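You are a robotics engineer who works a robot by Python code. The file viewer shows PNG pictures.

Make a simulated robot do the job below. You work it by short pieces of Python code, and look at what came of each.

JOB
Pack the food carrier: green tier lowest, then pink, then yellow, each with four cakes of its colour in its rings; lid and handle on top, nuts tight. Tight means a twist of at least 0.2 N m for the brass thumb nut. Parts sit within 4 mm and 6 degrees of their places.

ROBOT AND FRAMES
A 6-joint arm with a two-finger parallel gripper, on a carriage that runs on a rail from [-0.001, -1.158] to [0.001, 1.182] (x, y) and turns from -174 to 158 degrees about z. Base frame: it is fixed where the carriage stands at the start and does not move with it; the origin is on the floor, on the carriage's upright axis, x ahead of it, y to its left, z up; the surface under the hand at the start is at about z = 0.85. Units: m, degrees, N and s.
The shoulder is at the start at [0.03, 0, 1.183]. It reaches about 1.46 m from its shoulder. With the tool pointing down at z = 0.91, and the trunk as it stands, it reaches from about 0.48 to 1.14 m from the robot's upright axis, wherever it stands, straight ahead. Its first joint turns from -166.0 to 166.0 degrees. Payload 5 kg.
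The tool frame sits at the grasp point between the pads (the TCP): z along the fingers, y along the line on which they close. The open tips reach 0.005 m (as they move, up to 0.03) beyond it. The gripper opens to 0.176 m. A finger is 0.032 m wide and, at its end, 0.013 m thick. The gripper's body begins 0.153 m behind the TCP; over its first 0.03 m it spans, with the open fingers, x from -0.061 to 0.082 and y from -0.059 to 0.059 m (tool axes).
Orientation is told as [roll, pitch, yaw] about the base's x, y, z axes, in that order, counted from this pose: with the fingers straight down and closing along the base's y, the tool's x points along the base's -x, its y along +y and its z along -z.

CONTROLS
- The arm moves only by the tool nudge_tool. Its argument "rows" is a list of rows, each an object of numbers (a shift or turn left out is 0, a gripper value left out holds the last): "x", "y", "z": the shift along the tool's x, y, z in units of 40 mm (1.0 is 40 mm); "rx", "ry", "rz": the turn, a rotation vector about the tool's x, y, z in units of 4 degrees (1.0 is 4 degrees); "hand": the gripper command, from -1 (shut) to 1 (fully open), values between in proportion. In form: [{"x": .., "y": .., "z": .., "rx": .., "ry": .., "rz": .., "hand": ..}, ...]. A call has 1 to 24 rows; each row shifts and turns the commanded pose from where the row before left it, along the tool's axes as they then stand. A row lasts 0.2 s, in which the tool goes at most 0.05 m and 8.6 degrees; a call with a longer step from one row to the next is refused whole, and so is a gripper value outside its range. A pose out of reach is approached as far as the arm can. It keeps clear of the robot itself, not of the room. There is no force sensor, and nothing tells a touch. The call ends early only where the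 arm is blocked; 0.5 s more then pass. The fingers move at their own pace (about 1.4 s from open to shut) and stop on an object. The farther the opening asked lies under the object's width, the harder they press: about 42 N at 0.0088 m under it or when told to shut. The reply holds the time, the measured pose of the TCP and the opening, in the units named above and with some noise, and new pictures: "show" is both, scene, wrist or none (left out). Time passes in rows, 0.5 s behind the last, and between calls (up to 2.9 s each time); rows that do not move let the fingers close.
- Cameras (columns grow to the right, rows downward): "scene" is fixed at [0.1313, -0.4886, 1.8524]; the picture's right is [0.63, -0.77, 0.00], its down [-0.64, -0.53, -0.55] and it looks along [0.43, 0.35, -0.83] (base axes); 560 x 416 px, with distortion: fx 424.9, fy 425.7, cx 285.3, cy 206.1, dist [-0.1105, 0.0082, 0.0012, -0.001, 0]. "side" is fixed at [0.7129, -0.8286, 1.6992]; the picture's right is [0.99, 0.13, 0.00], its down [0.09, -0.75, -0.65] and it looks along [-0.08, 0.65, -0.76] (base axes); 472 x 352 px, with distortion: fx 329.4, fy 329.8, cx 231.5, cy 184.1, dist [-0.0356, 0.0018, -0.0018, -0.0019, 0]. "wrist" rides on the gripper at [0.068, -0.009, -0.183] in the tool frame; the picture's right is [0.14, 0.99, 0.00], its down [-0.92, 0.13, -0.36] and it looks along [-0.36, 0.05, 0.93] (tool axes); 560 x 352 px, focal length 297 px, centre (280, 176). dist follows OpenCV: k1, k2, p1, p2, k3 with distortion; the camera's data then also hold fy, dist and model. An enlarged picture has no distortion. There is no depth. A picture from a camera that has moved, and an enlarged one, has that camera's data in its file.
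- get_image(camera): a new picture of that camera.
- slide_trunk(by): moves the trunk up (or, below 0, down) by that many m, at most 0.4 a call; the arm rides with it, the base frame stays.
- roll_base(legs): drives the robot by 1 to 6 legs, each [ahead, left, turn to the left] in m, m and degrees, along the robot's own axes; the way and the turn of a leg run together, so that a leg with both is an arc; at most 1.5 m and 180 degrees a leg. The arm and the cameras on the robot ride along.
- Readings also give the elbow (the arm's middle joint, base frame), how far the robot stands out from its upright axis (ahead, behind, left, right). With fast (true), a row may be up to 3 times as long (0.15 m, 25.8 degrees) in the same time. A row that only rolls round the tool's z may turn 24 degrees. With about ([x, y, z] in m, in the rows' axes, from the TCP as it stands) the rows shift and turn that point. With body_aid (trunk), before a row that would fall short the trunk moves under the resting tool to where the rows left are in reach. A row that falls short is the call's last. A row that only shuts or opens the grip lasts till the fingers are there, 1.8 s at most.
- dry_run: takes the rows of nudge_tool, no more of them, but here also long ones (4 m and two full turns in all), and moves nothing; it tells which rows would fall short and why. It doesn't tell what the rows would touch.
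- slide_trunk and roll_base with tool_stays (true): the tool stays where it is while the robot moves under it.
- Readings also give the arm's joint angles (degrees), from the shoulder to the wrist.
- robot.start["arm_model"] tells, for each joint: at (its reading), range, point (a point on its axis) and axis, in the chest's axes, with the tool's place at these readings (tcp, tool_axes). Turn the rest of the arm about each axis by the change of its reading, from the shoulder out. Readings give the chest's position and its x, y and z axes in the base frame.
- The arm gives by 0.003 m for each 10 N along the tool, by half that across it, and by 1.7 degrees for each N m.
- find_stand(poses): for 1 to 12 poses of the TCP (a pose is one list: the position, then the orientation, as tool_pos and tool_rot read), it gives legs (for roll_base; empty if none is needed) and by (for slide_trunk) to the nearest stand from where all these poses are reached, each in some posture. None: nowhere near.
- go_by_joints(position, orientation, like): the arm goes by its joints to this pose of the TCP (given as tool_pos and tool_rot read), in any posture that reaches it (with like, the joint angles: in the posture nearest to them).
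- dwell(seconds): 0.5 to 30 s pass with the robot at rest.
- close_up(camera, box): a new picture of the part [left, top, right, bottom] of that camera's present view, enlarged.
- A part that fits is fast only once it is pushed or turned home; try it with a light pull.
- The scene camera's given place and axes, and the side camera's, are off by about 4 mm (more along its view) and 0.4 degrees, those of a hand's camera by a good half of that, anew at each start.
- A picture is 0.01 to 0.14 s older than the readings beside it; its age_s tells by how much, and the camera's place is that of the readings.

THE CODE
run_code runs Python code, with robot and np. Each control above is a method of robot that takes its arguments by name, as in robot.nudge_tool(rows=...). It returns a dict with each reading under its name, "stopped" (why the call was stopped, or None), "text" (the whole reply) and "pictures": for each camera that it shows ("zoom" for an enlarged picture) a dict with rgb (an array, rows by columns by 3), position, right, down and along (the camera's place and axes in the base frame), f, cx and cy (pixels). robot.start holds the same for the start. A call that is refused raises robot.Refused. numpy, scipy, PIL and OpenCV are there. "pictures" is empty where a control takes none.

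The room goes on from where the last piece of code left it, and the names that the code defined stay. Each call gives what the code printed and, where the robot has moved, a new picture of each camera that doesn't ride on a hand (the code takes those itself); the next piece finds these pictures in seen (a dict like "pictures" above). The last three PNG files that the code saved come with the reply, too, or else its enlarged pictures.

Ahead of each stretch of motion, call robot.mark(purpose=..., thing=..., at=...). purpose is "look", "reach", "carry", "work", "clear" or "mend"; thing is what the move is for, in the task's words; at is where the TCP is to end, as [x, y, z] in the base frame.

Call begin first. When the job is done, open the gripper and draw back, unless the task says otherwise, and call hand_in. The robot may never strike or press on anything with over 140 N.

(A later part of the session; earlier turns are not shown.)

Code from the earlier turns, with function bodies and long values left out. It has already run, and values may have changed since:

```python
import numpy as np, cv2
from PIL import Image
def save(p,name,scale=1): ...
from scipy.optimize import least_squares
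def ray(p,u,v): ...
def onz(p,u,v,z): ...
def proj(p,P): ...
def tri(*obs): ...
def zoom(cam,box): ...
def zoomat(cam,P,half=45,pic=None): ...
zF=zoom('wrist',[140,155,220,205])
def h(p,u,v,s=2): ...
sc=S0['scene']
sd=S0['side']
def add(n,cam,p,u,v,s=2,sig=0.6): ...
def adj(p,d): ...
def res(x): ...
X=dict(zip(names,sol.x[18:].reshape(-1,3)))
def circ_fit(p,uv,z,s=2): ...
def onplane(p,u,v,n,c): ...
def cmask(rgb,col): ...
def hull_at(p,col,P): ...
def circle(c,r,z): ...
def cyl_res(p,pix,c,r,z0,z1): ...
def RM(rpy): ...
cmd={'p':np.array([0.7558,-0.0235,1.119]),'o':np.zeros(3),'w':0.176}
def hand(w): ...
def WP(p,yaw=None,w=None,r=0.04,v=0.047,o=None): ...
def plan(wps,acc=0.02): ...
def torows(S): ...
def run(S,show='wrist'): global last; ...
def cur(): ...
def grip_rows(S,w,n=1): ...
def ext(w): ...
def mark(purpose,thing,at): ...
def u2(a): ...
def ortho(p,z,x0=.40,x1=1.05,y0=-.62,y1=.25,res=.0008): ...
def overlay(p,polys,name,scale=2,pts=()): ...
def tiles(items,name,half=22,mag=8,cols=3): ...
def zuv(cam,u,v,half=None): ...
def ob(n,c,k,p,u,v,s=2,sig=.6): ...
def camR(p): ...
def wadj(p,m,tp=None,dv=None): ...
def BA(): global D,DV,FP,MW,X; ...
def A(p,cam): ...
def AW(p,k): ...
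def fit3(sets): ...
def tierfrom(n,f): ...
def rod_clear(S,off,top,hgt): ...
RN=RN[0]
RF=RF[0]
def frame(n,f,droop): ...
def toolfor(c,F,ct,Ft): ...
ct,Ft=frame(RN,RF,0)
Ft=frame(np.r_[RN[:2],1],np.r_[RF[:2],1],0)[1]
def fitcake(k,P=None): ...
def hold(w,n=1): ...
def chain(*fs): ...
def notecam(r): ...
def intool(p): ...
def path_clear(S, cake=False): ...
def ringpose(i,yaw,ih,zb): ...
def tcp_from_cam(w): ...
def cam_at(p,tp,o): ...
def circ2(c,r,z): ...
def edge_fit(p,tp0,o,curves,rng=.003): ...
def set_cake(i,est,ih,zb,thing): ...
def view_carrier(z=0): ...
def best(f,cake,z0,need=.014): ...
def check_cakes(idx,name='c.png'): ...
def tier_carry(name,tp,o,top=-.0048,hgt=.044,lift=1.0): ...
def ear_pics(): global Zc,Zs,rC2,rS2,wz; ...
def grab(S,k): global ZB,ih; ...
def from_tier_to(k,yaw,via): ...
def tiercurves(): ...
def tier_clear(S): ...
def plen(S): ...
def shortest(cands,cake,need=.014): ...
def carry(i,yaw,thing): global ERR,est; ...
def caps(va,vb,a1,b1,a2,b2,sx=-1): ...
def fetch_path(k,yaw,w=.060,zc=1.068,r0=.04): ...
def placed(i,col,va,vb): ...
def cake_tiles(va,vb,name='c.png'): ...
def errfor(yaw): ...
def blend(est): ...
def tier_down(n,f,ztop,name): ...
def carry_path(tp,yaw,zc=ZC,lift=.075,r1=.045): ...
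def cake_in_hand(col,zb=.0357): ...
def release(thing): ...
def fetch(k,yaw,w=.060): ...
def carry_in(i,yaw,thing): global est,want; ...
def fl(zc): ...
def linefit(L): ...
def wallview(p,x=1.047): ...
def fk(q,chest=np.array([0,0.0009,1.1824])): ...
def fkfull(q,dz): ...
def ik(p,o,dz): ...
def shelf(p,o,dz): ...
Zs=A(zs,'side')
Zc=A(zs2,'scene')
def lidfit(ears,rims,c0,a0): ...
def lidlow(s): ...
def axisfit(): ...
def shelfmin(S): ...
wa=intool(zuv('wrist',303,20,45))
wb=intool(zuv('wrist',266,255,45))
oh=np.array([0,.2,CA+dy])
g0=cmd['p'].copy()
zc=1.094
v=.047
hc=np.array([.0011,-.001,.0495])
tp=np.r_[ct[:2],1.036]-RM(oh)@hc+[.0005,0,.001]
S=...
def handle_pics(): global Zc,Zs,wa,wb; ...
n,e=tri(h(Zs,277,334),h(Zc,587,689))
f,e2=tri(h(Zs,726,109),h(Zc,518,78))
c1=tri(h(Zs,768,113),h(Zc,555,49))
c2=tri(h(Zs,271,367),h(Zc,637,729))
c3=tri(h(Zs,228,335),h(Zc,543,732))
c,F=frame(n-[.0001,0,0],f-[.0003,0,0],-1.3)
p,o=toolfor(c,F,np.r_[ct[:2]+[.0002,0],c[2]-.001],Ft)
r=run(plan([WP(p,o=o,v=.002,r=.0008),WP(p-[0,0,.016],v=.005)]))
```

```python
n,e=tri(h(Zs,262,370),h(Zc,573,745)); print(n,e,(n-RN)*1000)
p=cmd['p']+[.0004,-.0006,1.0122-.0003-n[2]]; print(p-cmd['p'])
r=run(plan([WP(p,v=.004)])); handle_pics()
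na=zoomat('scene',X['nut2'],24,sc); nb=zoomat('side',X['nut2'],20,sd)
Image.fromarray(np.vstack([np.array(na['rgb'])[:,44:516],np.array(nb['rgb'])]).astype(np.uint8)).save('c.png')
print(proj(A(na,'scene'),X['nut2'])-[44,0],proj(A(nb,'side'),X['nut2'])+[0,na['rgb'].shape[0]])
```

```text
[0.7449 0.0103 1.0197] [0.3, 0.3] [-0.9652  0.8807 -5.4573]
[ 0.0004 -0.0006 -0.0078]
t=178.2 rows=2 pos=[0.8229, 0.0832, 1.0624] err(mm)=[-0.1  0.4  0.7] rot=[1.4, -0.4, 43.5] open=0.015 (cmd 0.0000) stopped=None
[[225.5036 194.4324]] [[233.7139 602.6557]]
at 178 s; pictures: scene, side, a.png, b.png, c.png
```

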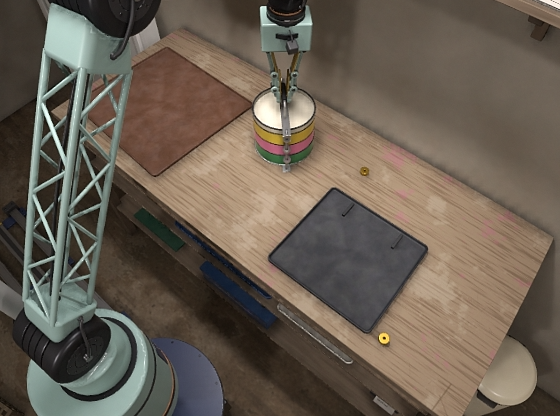

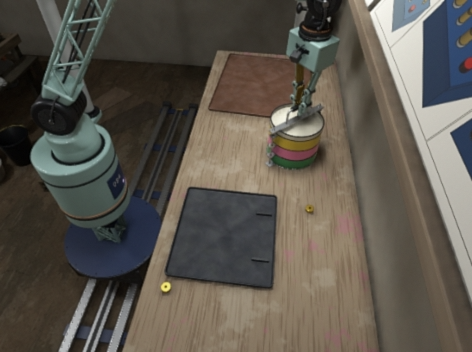

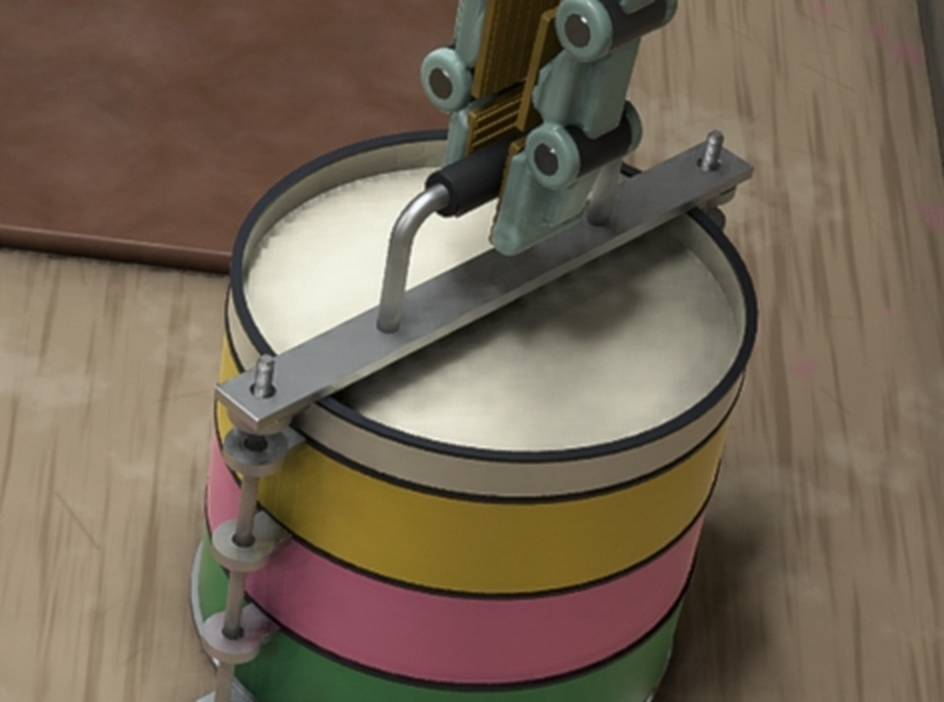

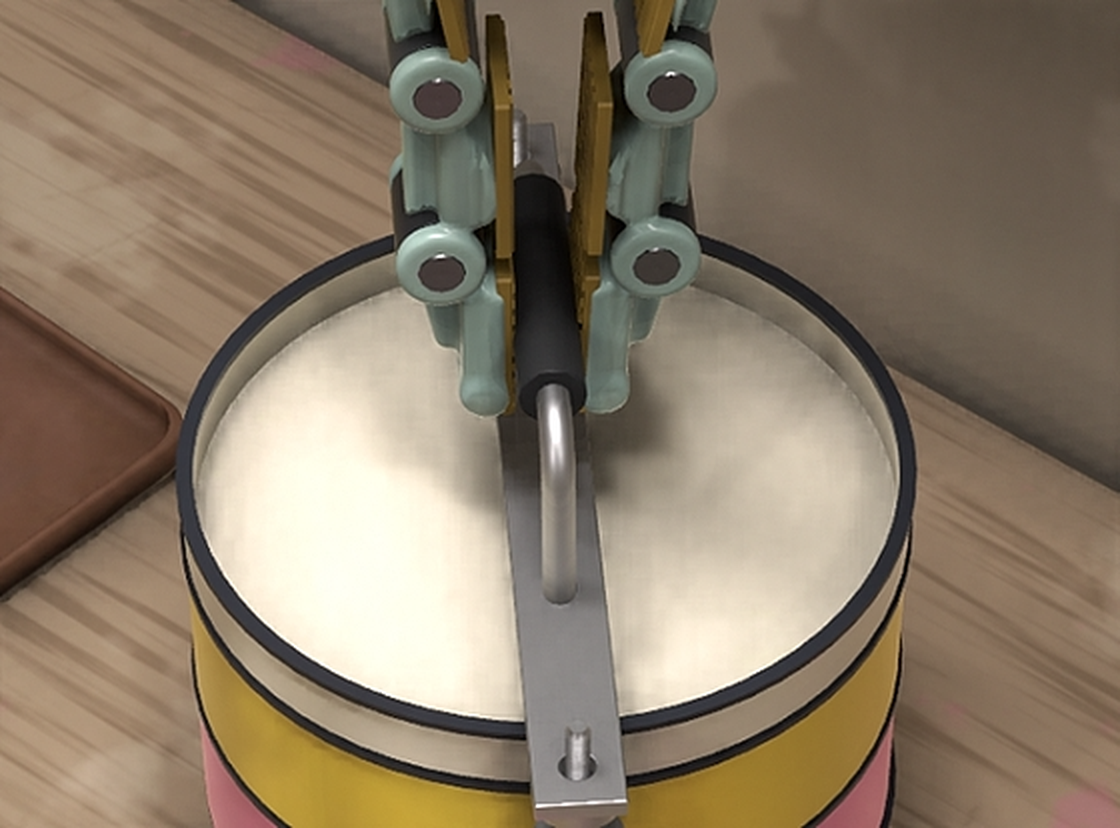

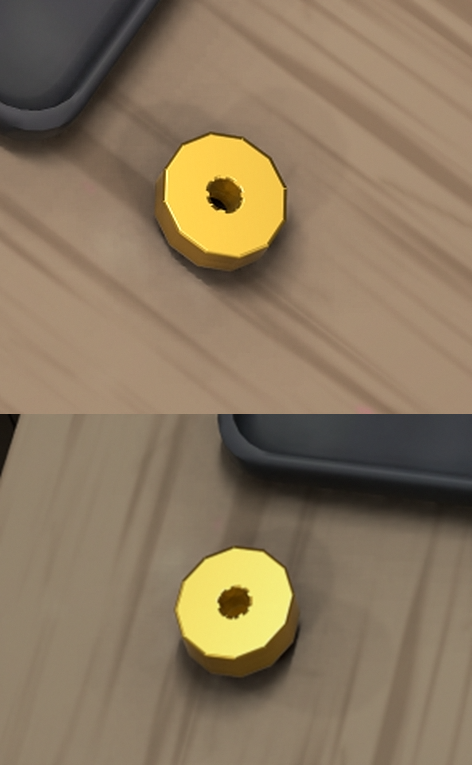

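```python
n,e=tri(h(Zs,263,389),h(Zc,577,767)); print('bar hole',n,e)
leg=tri(h(Zs,388,326),h(Zc,560,594)); print('leg',leg,np.linalg.norm((leg[0]-RN)[:2]))
print('rod tips',tri(h(Zs,265.5,359),h(Zc,578.5,728)),onz(Zs,716/2,134/2,RF[2]),RN,RF)
NA=A(na,'scene'); cs=np.array([onz(NA,u+44,v,.8661) for u,v in[(212,132),(242,139),(271,158),(286,188),(282,222),(266,247),(237,256),(207,253),(180,233),(164,203),(165,170),(186,145)]])
def flats(cs):
    c=cs.mean(0); a=np.arctan2(*(cs-c)[:,1::-1].T); m=np.angle(np.exp(12j*a).mean())/12
    return c,np.linalg.norm((cs-c)[:,:2],axis=1).mean(),(np.degrees(m)+15)%30,abs(np.exp(12j*a).mean())
print(flats(cs))
c1=np.array([onz(AW(zF,0),u/2,v/2,.8661) for u,v in[(354,330),(390,236),(446,214),(507,226),(557,263),(586,317),(582,372),(547,414),(492,431),(433,421),(383,385),(357,275)]]); print(flats(c1))
W=AW(zF,0)
for z in(.852,.853,.854): print(z,[round(np.linalg.norm((onz(W,u/2,v/2,z)-c1.mean(0))[:2]),4) for u,v in[(480,184),(536,195),(585,232),(613,285)]])
```

```text
bar hole [0.746  0.01   1.0119] [0.4, 0.4]
leg (array([0.7867, 0.0484, 1.0119]), [0.4, 0.4]) 0.056498245651641264
rod tips (array([0.7456, 0.0092, 1.0254]), [0.2, 0.2]) [0.8996 0.1555 1.0249] [0.7459 0.0094 1.0252] [0.8995 0.1555 1.0249]
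(array([ 0.4963, -0.4901,  0.8661]), np.float64(0.013137629804505316), np.float64(29.637951116168082), np.float64(0.9577758267698019))
(array([ 0.8833, -0.1782,  0.8661]), np.float64(0.013192256440949082), np.float64(26.955072195754475), np.float64(0.9932867221814563))
0.852 [np.float64(0.0119), np.float64(0.0113), np.float64(0.0111), np.float64(0.0119)]
0.853 [np.float64(0.0122), np.float64(0.0118), np.float64(0.0116), np.float64(0.0122)]
0.854 [np.float64(0.0126), np.float64(0.0122), np.float64(0.0121), np.float64(0.0126)]
at 178 s; pictures: none, as the robot has not moved
```

```python
mark('clear','handle',cmd['p']); run(hold(.036),show='none')
g0=cmd['p'].copy(); gp=np.array([.4964,-.4901,.8868]); v=.049
a=g0+u2(223.6)*.11+[0,0,.02]
S=plan([WP(a,o=[0,0,43.5],r=.03,v=.035),WP(gp+[0,0,.10],89.6,.044,r=.05,v=v),WP(gp+[0,0,.02],v=.028,r=.005),WP(gp,v=.007)],acc=.016)
print(S[:,[0,1,2,5]],shelfmin(S)); print(robot.dry_run(rows=torows(S[:25]))['text'],len(S))
mark('reach','brass thumb nut',gp)
r=run(S); notecam(r)
wz=zuv('wrist',283,160,50); Wt=intool(wz); save(wz,'a.png',2)
e=(np.array(r['tool_pos'])+tcp_from_cam(r['pictures']['wrist']))/2; print(e-cmd['p'])
va,vb=view_carrier()
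```

```text
t=179.3 rows=1 pos=[0.8244, 0.084, 1.0614] err(mm)=[ 1.4  1.2 -0.3] rot=[1.5, 0.1, 43.7] open=0.0358 (cmd 0.0360) stopped=None
[[ 0.823   0.0828  1.0617 43.4106]
 [ 0.8146  0.0748  1.0638 43.42  ]
 [ 0.7951  0.0562  1.0687 43.4419]
 [ 0.7704  0.0327  1.0749 43.4696]
 [ 0.7455  0.0056  1.0791 44.0966]
 [ 0.723  -0.0341  1.0739 47.2997]
 [ 0.7017 -0.0768  1.0657 51.2664]
 [ 0.6805 -0.1196  1.0576 55.233 ]
 [ 0.6592 -0.1624  1.0494 59.1997]
 [ 0.638  -0.2051  1.0412 63.1663]
 [ 0.6167 -0.2479  1.0331 67.133 ]
 [ 0.5955 -0.2906  1.0249 71.0997]
 [ 0.5742 -0.3334  1.0167 75.0663]
 [ 0.553  -0.3762  1.0086 79.033 ]
 [ 0.5318 -0.4189  1.0004 82.9996]
 [ 0.511  -0.4608  0.991  86.8835]
 [ 0.4981 -0.4867  0.9666 89.2841]
 [ 0.4964 -0.4901  0.9376 89.6   ]
 [ 0.4964 -0.4901  0.9122 89.6   ]
 [ 0.4964 -0.4901  0.9004 89.6   ]
 [ 0.4964 -0.4901  0.8934 89.6   ]
 [ 0.4964 -0.4901  0.8868 89.6   ]] [0.093 0.103]
every row is in reach 22
t=184.0 rows=21 pos=[0.4966, -0.4879, 0.8856] err(mm)=[ 0.2  2.2 -1.2] rot=[0.0, -0.1, 89.8] open=0.0437 (cmd 0.0440) stopped=None
[ 0.0005  0.0024 -0.0014]
at 184 s; pictures: scene, side, a.png, b.png
```

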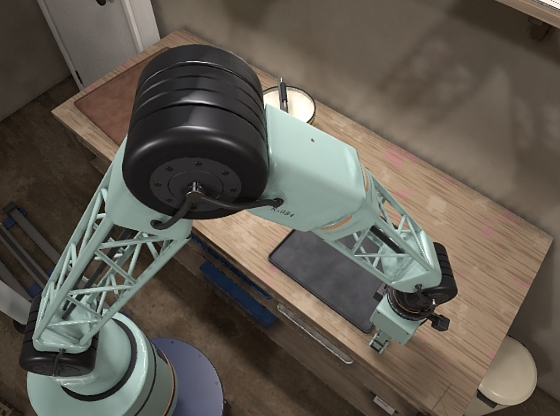

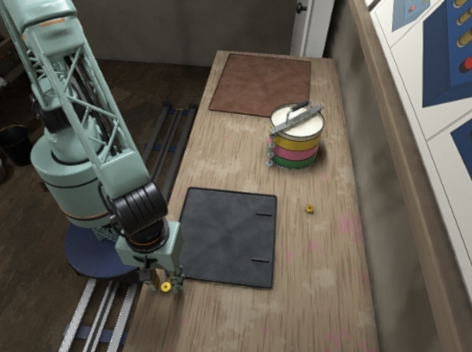

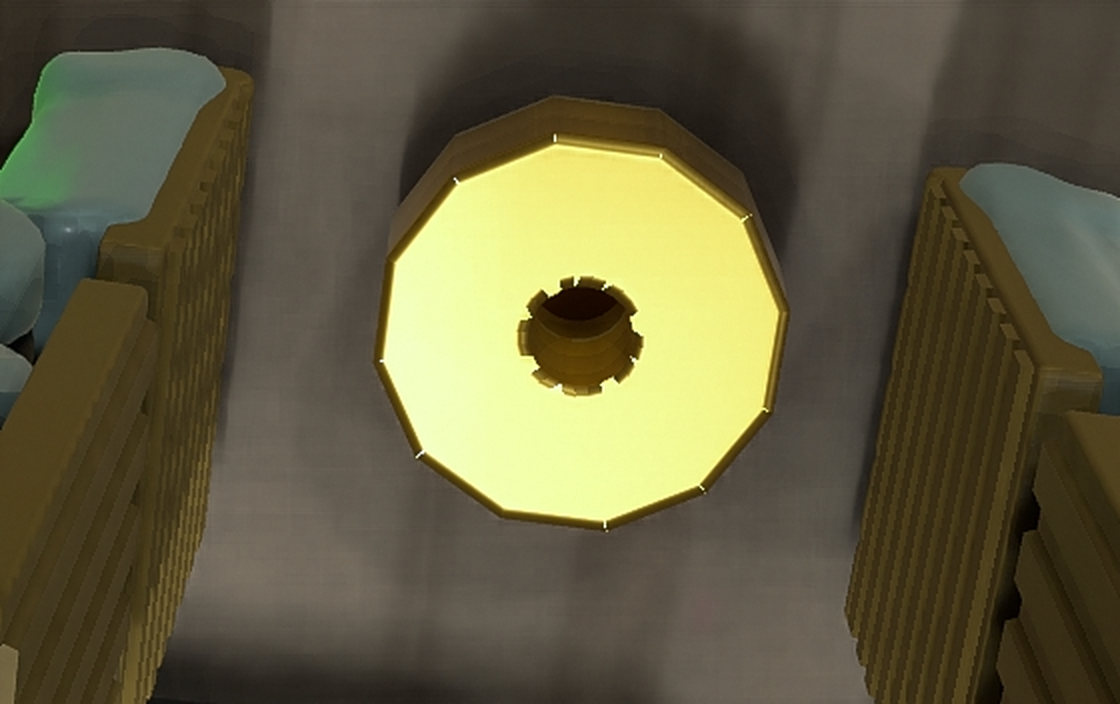

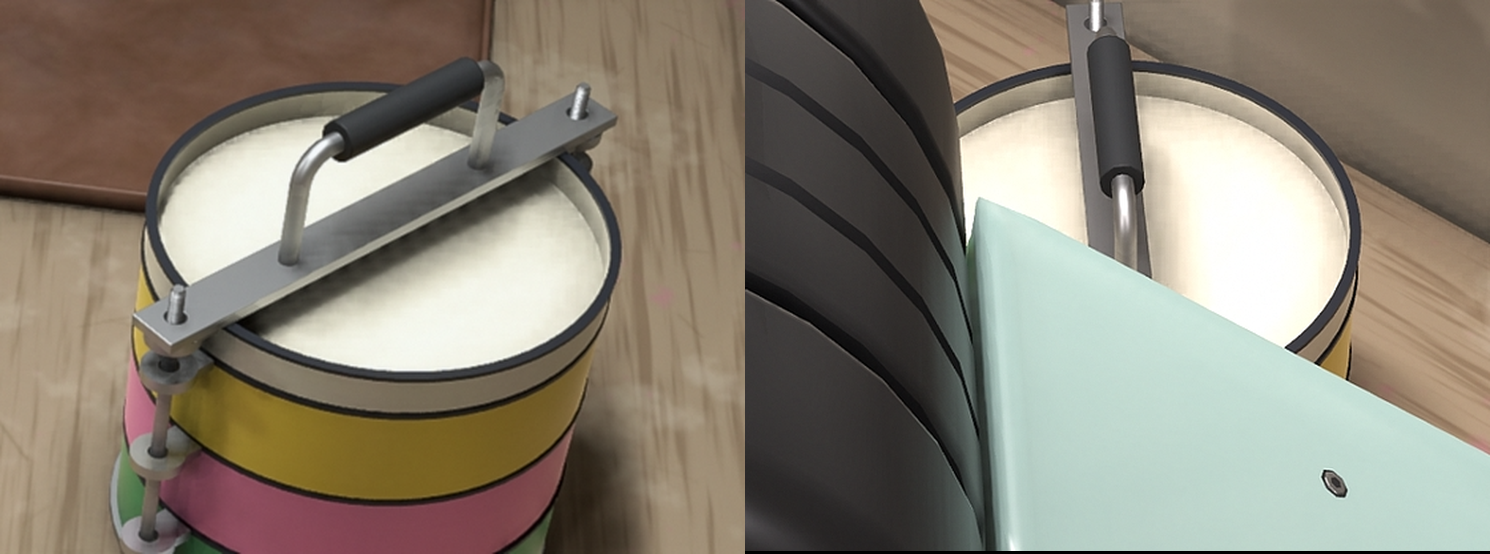

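```python
def nutfit(Wt,corners,R=.0128):
    def f(x):
        P=np.array([onz(Wt,u/2,v/2,x[2]) for u,v in corners]); return (np.linalg.norm(P[:,:2]-x[:2],axis=1)-R)*1000
    so=least_squares(f,[0,0,.02],x_scale=.001); return so.x,so.fun.std()
top=[(555,141),(660,158),(744,218),(780,312),(764,409),(701,487),(605,521),(504,509),(423,453),(385,360),(395,263),(458,183)]
for R_ in(.0127,.0129): print(nutfit(Wt,top,R_))
x=nutfit(Wt,top,.0128)[0]; print('hole',onz(Wt,580/2,336/2,x[2]))
for z in(.028,.030,.032,.034): print(z,[round(np.linalg.norm(onz(Wt,u/2,v/2,z)[:2]-x[:2]),4) for u,v in[(555,96),(659,108),(456,134)]])
print('outer top',[round(np.linalg.norm(onz(Wt,u/2,v/2,x[2]+.0005)[:2]-x[:2]),4) for u,v in[(555,134),(789,312),(375,362),(606,530)]])
print('pad tips',onz(Wt,252/2,72/2,.0295),onz(Wt,930/2,170/2,.0295),onz(Wt,848/2,612/2,.0295))
print(RM(cmd['o']).T@(np.array([.4964,-.4901,.8661])-e))
```

```text
(array([0.0037, 0.0022, 0.0179]), np.float64(0.08351349420354862))
(array([0.0027, 0.0024, 0.021 ]), np.float64(0.08482866734160324))
hole [0.0032 0.0022 0.0195]
0.028 [np.float64(0.0137), np.float64(0.0138), np.float64(0.0137)]
0.03 [np.float64(0.0132), np.float64(0.0133), np.float64(0.0133)]
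0.032 [np.float64(0.0127), np.float64(0.0129), np.float64(0.013)]
0.034 [np.float64(0.0122), np.float64(0.0125), np.float64(0.0126)]
outer top [np.float64(0.0132), np.float64(0.0133), np.float64(0.0134), np.float64(0.0136)]
pad tips [ 0.0149 -0.0209  0.0295] [0.0145 0.024  0.0295] [-0.0173  0.0241  0.0295]
[0.0024 0.0005 0.0193]
at 184 s; pictures: none, as the robot has not moved
```

```python
p=cmd['p']+[-.0004,-.0025,.0018]
S=plan([WP(p,w=.034,v=.004)]); r=run(grip_rows(S,0,1)); notecam(r)
wz=zuv('wrist',283,160,50); Wt=intool(wz); save(wz,'a.png',2)
e=(np.array(r['tool_pos'])+tcp_from_cam(r['pictures']['wrist']))/2; print(e-cmd['p'],e)
```

```text
t=185.1 rows=4 pos=[0.4948, -0.4927, 0.8875] err(mm)=[-1.2 -0.1 -1.1] rot=[-0.1, -0.1, 89.8] open=0.026 (cmd 0.0000) stopped=None
[-0.0002  0.001  -0.0015] [ 0.4958 -0.4916  0.8871]
at 185 s; pictures: scene, side, a.png
```

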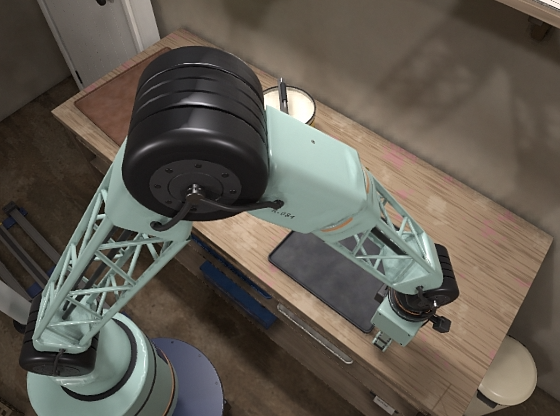

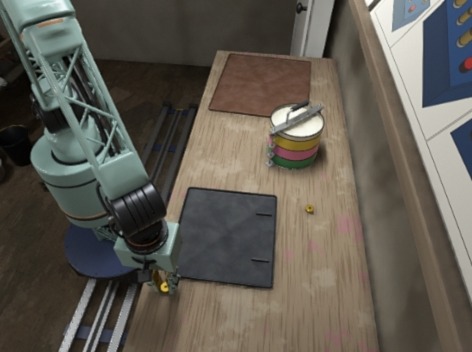

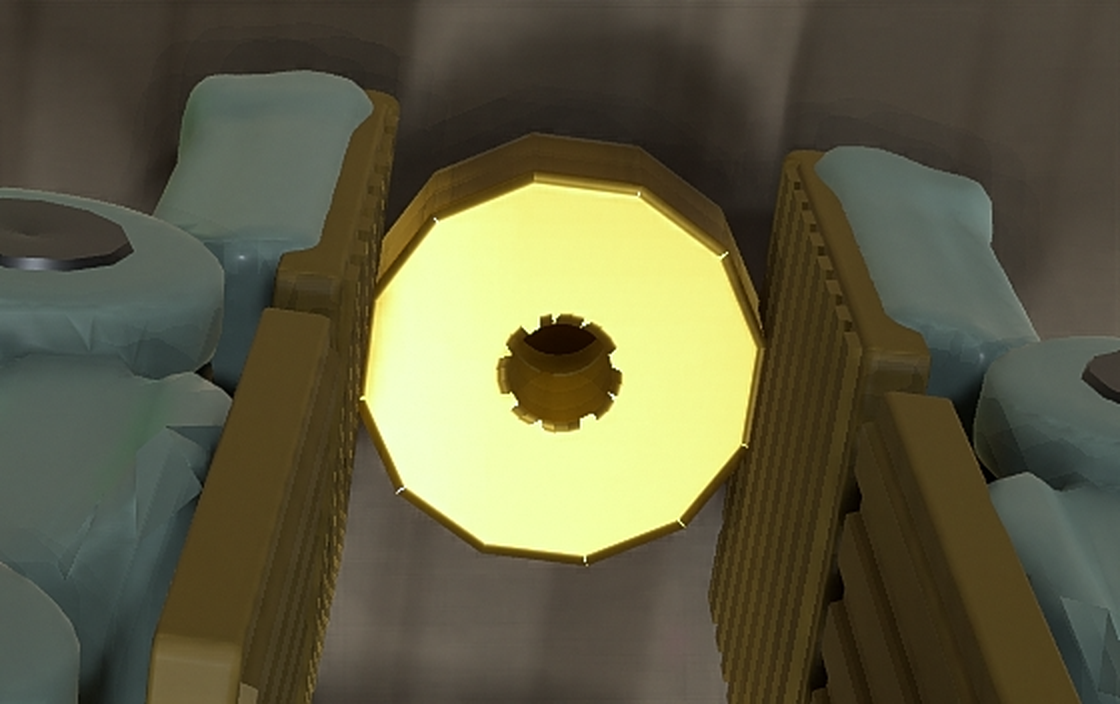

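```python
top=[(535,181),(638,197),(722,257),(757,349),(742,444),(680,521),(585,556),(485,545),(404,488),(367,398),(377,301),(438,222)]
x,s=nutfit(Wt,top,.01285); print(x,s,onz(Wt,560/2,373/2,.0212))
NZ=.0212; NH=.012
nx=onz(Wt,560/2,373/2,NZ)[0]+.0002
yaw=63.; tp=np.r_[RN[:2],1.025+.007+NZ+NH]-RM([0,0,yaw])@[nx,0,0]-[.0003,.0005,-.0005]
g0=cmd['p'].copy(); d=tp-g0; v=.049
S=plan([WP(g0+[0,0,.07],r=.04,v=v),WP(np.r_[(g0+d*.7)[:2],1.078],68,r=.08,v=v),WP([tp[0],tp[1],1.078],yaw,r=.008,v=.035),WP(tp,v=.005)],acc=.01)
print(len(S),shelfmin(S),robot.dry_run(rows=torows(S))['text'])
mark('carry','brass thumb nut',[tp[0],tp[1],1.05]); r=run(S); notecam(r)
def nut_pics(P,half=24):
    global Zs,Zc,Wn
    a=zoomat('side',P,half*.85,sd); b=zoomat('scene',P,half,sc); save(a,'a.png',2); save(b,'b.png',2); Zs=A(a,'side'); Zc=A(b,'scene')
    Wn=zuv('wrist',283,160,110); save(Wn,'c.png',2)
nut_pics(RN+[0,0,.012])
```

```text
[-0.0002  0.0014  0.0214] 0.08356371921062408 [-0.0001  0.0014  0.0212]
20 [0.123 0.123] every row is in reach
t=189.4 rows=19 pos=[0.7458, 0.0093, 1.0642] err(mm)=[ 0.2  0.2 -1.5] rot=[0.1, -0.2, 63.1] open=0.026 (cmd 0.0000) stopped=None
at 189 s; pictures: scene, side, a.png, b.png, c.png
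```

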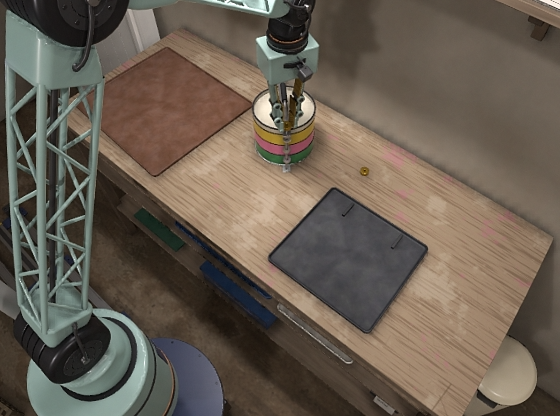

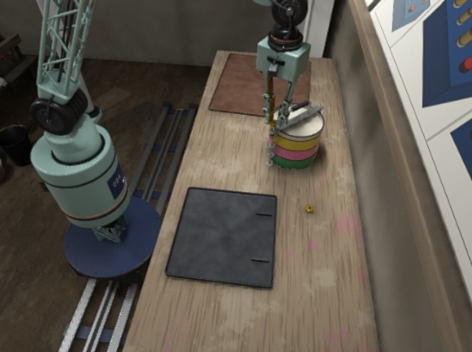

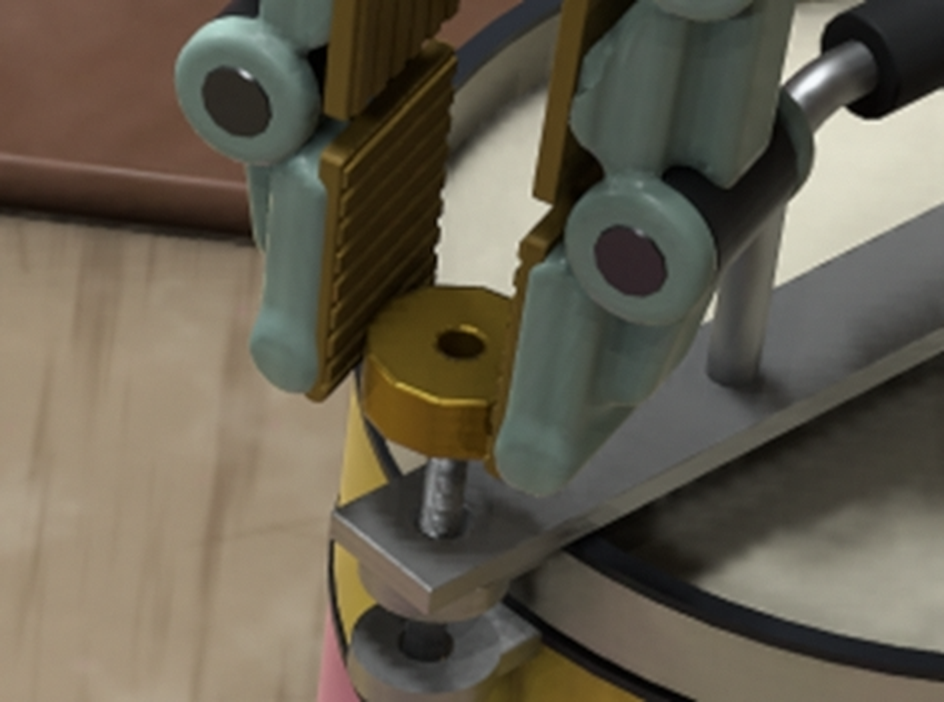

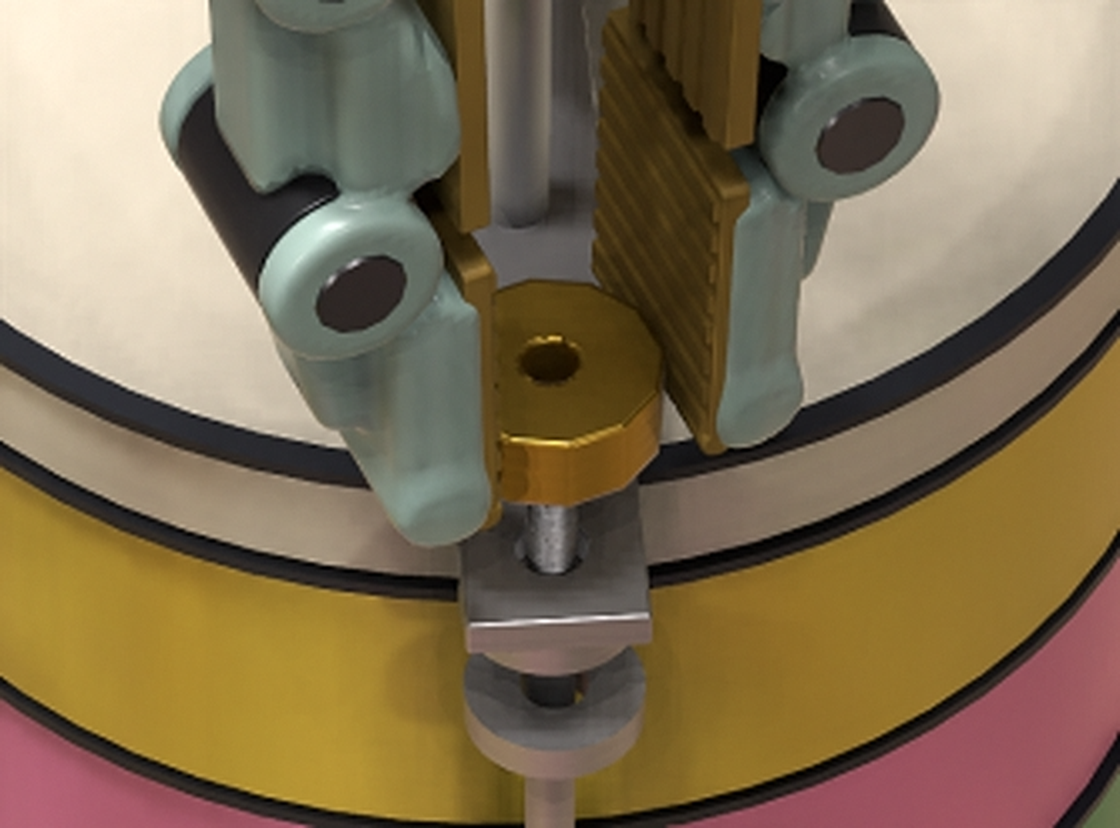

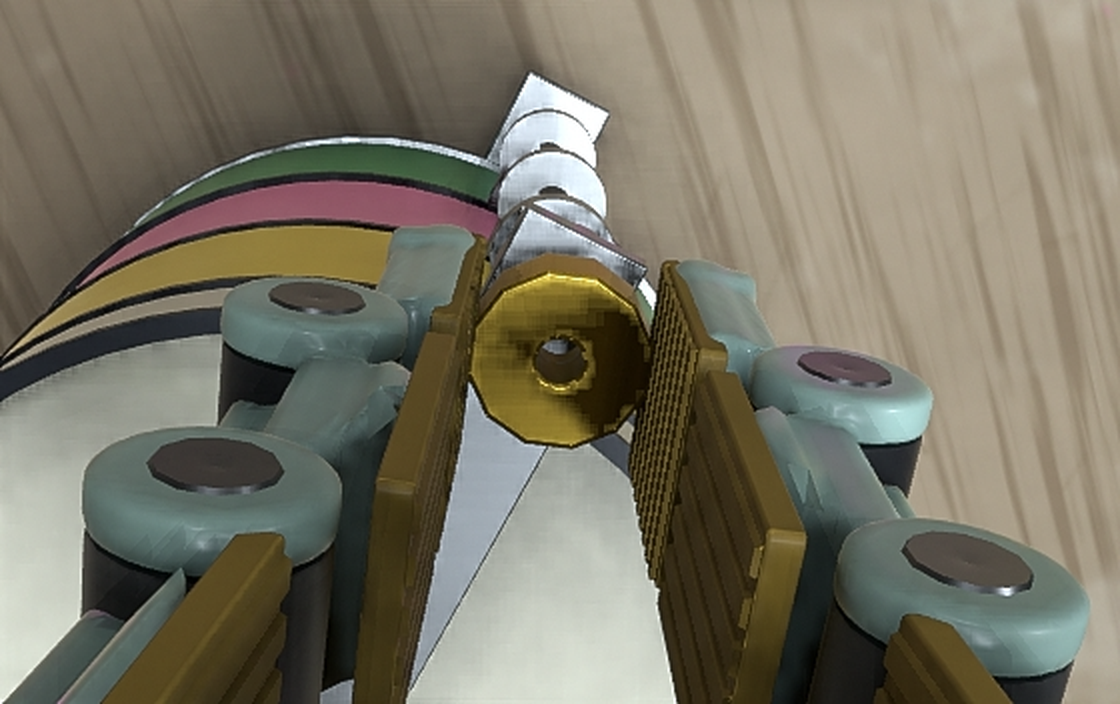

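```python
n,e=tri(h(Zs,461,342),h(Zc,549,359)); print(n,e,(n-RN)*1000)
rb,e=tri(h(Zs,442,524),h(Zc,552,555)); print('rod at bar',rb,e,(n-rb)*1000)
print('nut side',tri(h(Zs,393,384),h(Zc,622,425)) )
a=onplane(Zc,570/2,443/2,u2(39),(n-u2(39)*.013)@u2(39)); b=onplane(Zc,570/2,504/2,u2(39),(n-u2(39)*.013)@u2(39)); print(a,b,a[2]-b[2])
overlay(Zc,[circle(RN,.003,z)[::3] for z in(1.0,1.012,1.018,1.025)]+[circle(n,.0132,n[2]),circle(n,.0132,n[2]-.012)],'a.png')
overlay(Zs,[circle(RN,.003,z)[::3] for z in(.995,1.012,1.018,1.025)]+[circle(n,.0132,n[2]),circle(n,.0132,n[2]-.012)],'b.png')
```

```text
[0.7455 0.0097 1.0436] [0.1, 0.1] [-0.3813  0.2933 18.4559]
rod at bar [0.7461 0.0096 1.0109] [0.2, 0.2] [-0.564   0.1651 32.6828]
nut side (array([ 0.7366, -0.0083,  1.0506]), [0.7, 0.7])
[ 0.7369 -0.0004  1.0433] [ 0.737  -0.0004  1.0333] 0.00998486257166964
at 189 s; pictures: a.png, b.png
```

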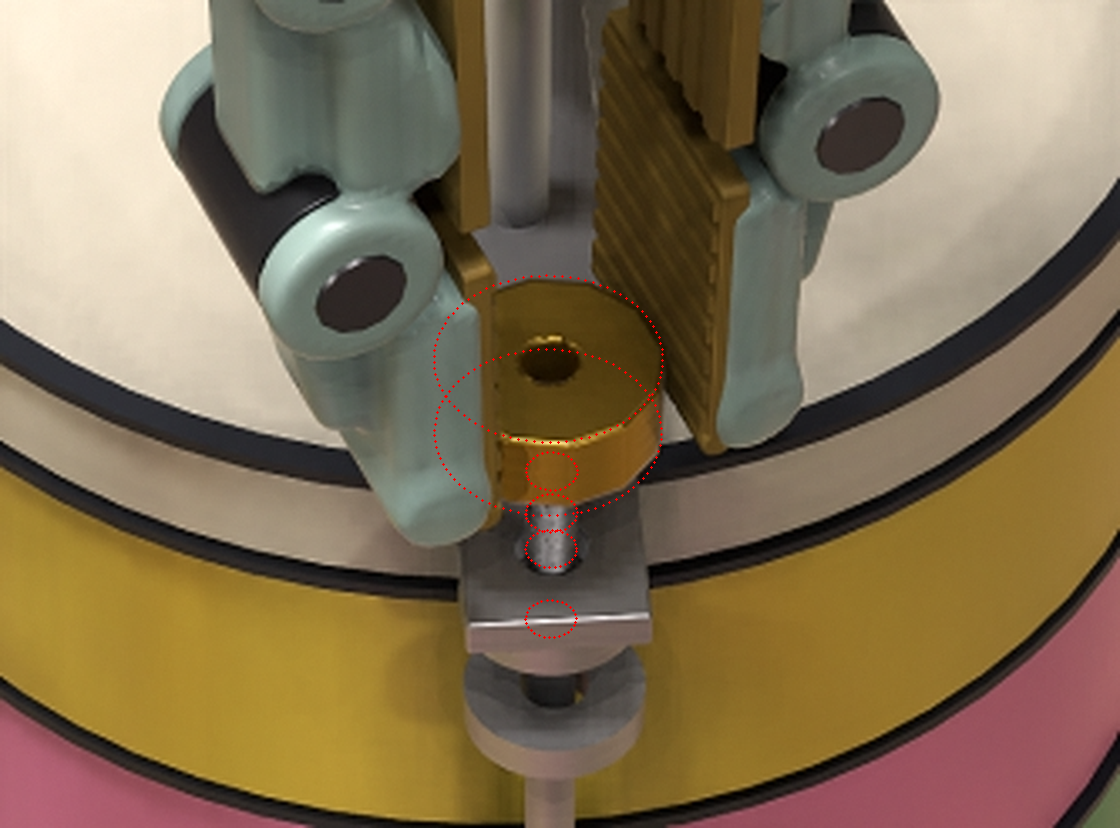

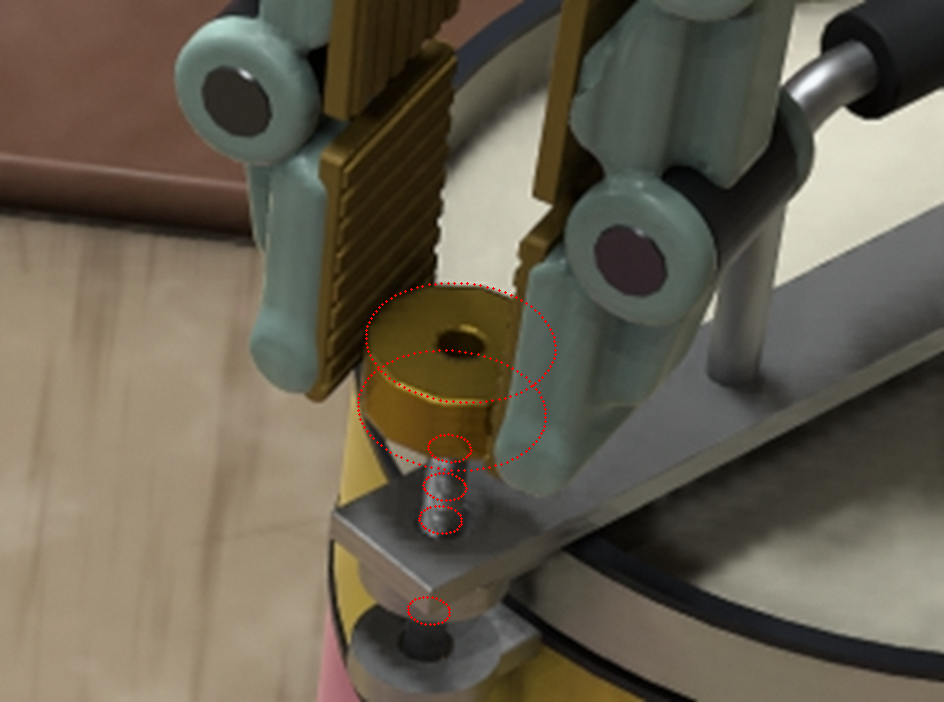

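```python
p=cmd['p']+[.0003,-.0002,-.011]
r=run(plan([WP(p,v=.003)])); nut_pics(RN+[0,0,.012])
print(proj(Zs,n-[0,0,.011])*2,proj(Zc,n-[0,0,.011])*2)
```

```text
t=190.6 rows=4 pos=[0.7454, 0.0092, 1.0534] err(mm)=[-0.5  0.3 -1.3] rot=[0.1, -0.3, 63.1] open=0.026 (cmd 0.0000) stopped=None
[[452.7562 404.4768]] [[548.1312 426.0957]]
at 191 s; pictures: scene, side, a.png, b.png, c.png
```

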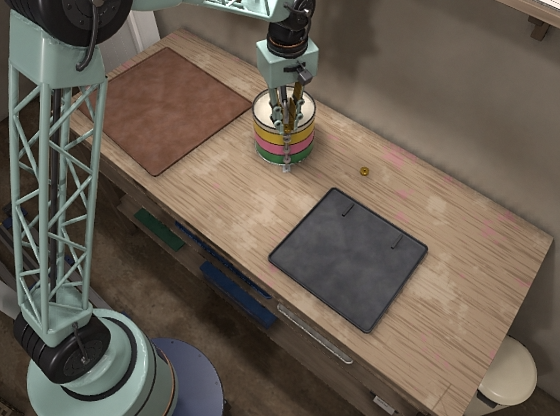

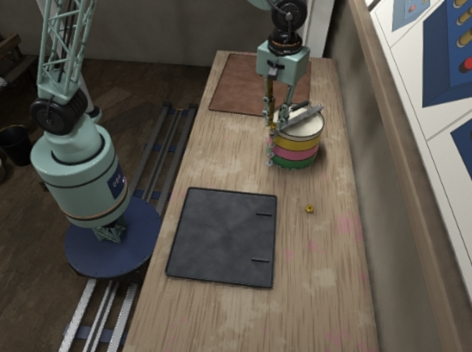

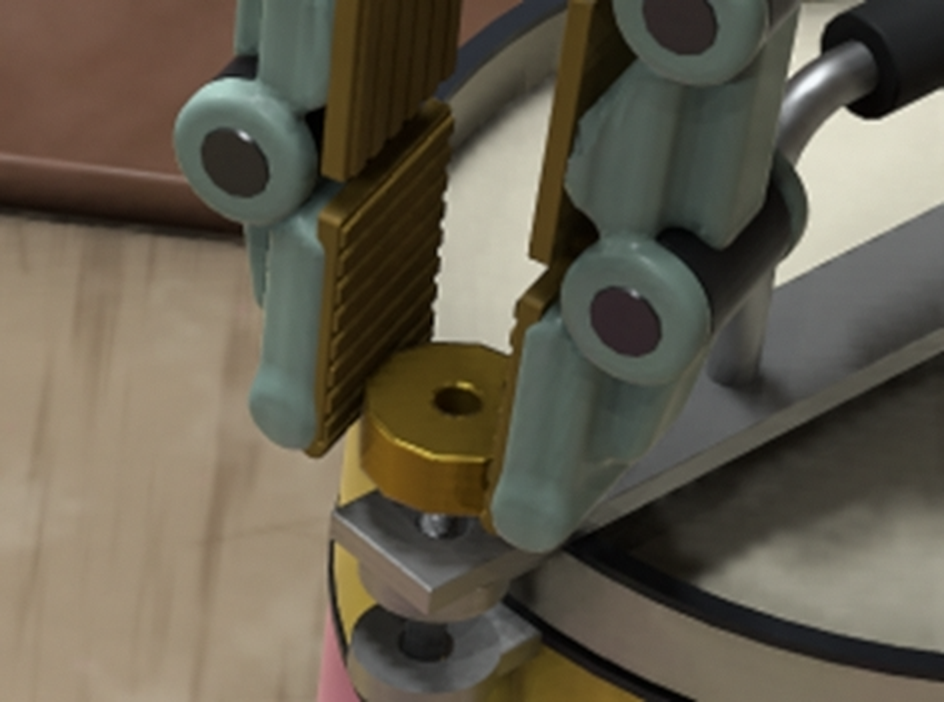

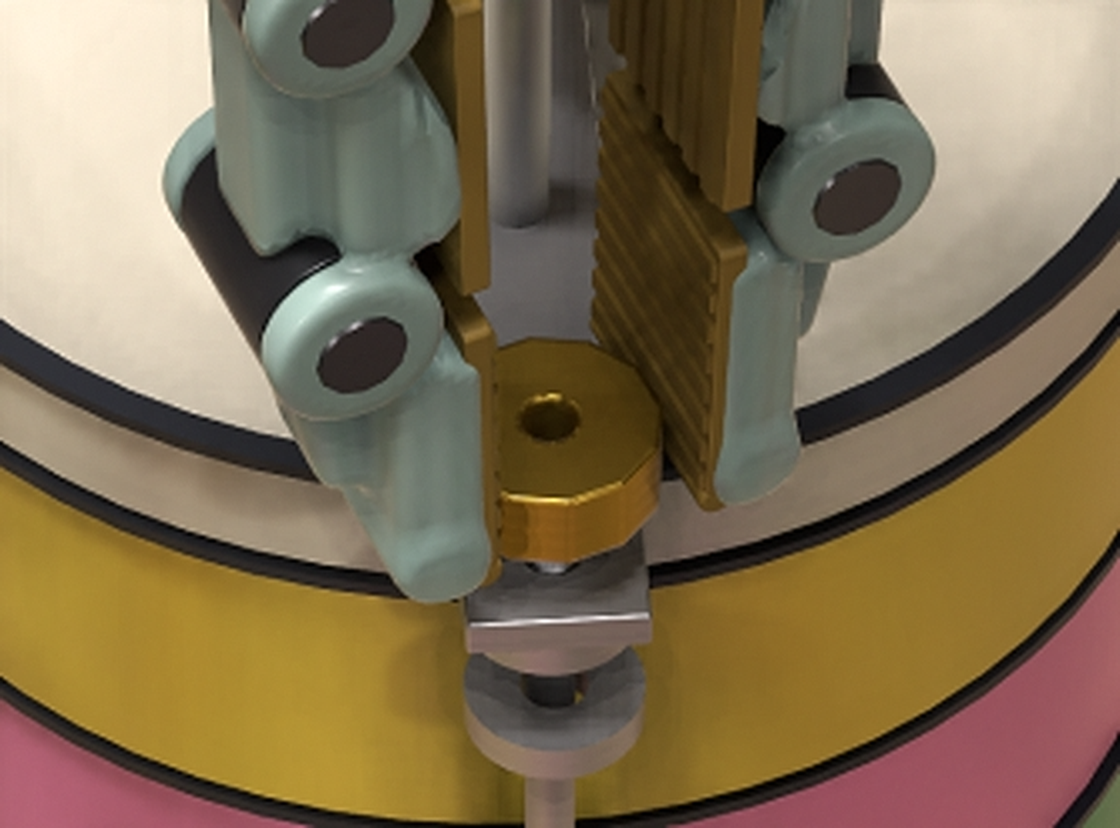

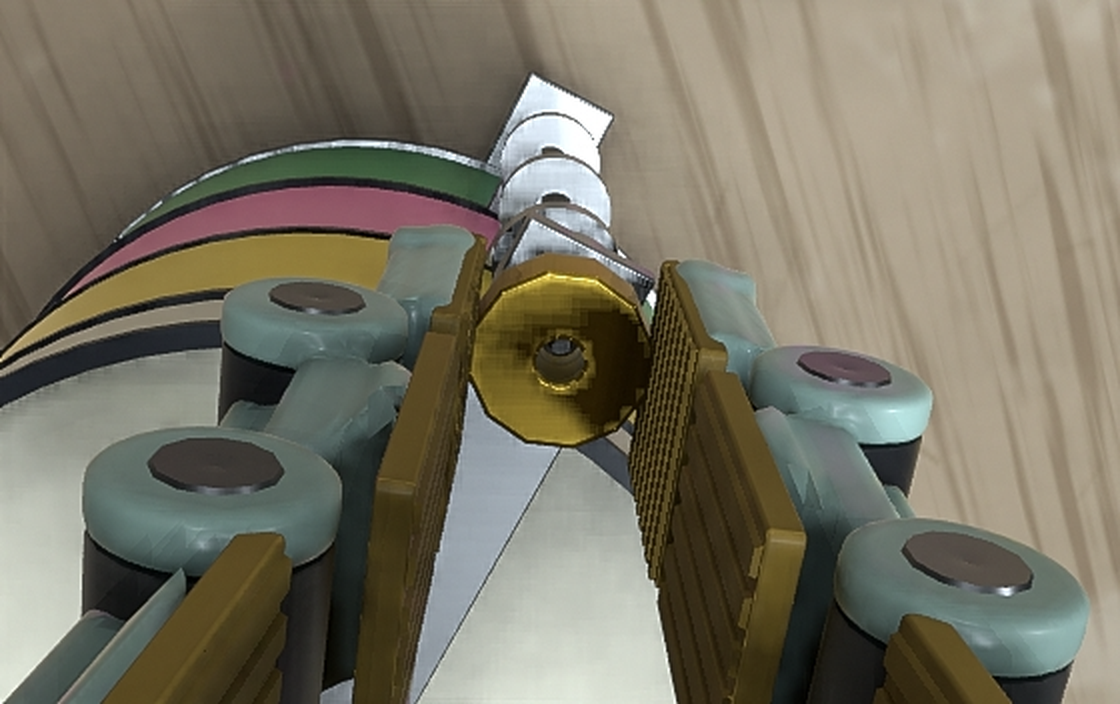

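```python
def nut_top(a,b):
    P,e=tri(h(Zs,*a),h(Zc,*b)); return P,e
print(nut_top((458,399),(549,416)))
def spin(to,dz=0.,w=None,step=22.):
    s=cur(); out=[s.copy()]; tot=to-s[5]; sg=np.sign(tot)
    if w is not None: s[6]=w
    s[2]+=dz; s[5]+=sg*min(8,abs(tot)); out.append(s.copy())
    rem=abs(to-s[5]); tail=min(10.,rem); n=int(np.ceil((rem-tail)/step))
    for i in range(n): s[5]+=sg*(rem-tail)/n; out.append(s.copy())
    if tail>0: s[5]=to; out.append(s.copy())
    return np.array(out)
S=spin(-117,dz=-.0015); print(S[:,[2,5]]); print(robot.dry_run(rows=torows(S))['text'])
mark('work','brass thumb nut',S[-1,:3])
r=run(S); print(r['joint angles']); nut_pics(RN+[0,0,.012])
```

```text
(array([0.7462, 0.0102, 1.0333]), [0.0, 0.0])
[[   1.0547   63.    ]
 [   1.0532   55.    ]
 [   1.0532   34.75  ]
 [   1.0532   14.5   ]
 [   1.0532   -5.75  ]
 [   1.0532  -26.    ]
 [   1.0532  -46.25  ]
 [   1.0532  -66.5   ]
 [   1.0532  -86.75  ]
 [   1.0532 -107.    ]
 [   1.0532 -117.    ]]
every row is in reach
t=193.2 rows=10 pos=[0.7451, 0.0083, 1.0525] err(mm)=[-0.8 -0.6 -0.7] rot=[-0.4, -0.3, -116.8] open=0.0254 (cmd 0.0000) stopped=None
[-0.7, 23.8, 0.0, 100.4, -0.1, 56.3, 117.6]
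at 193 s; pictures: scene, side, a.png, b.png, c.png
```

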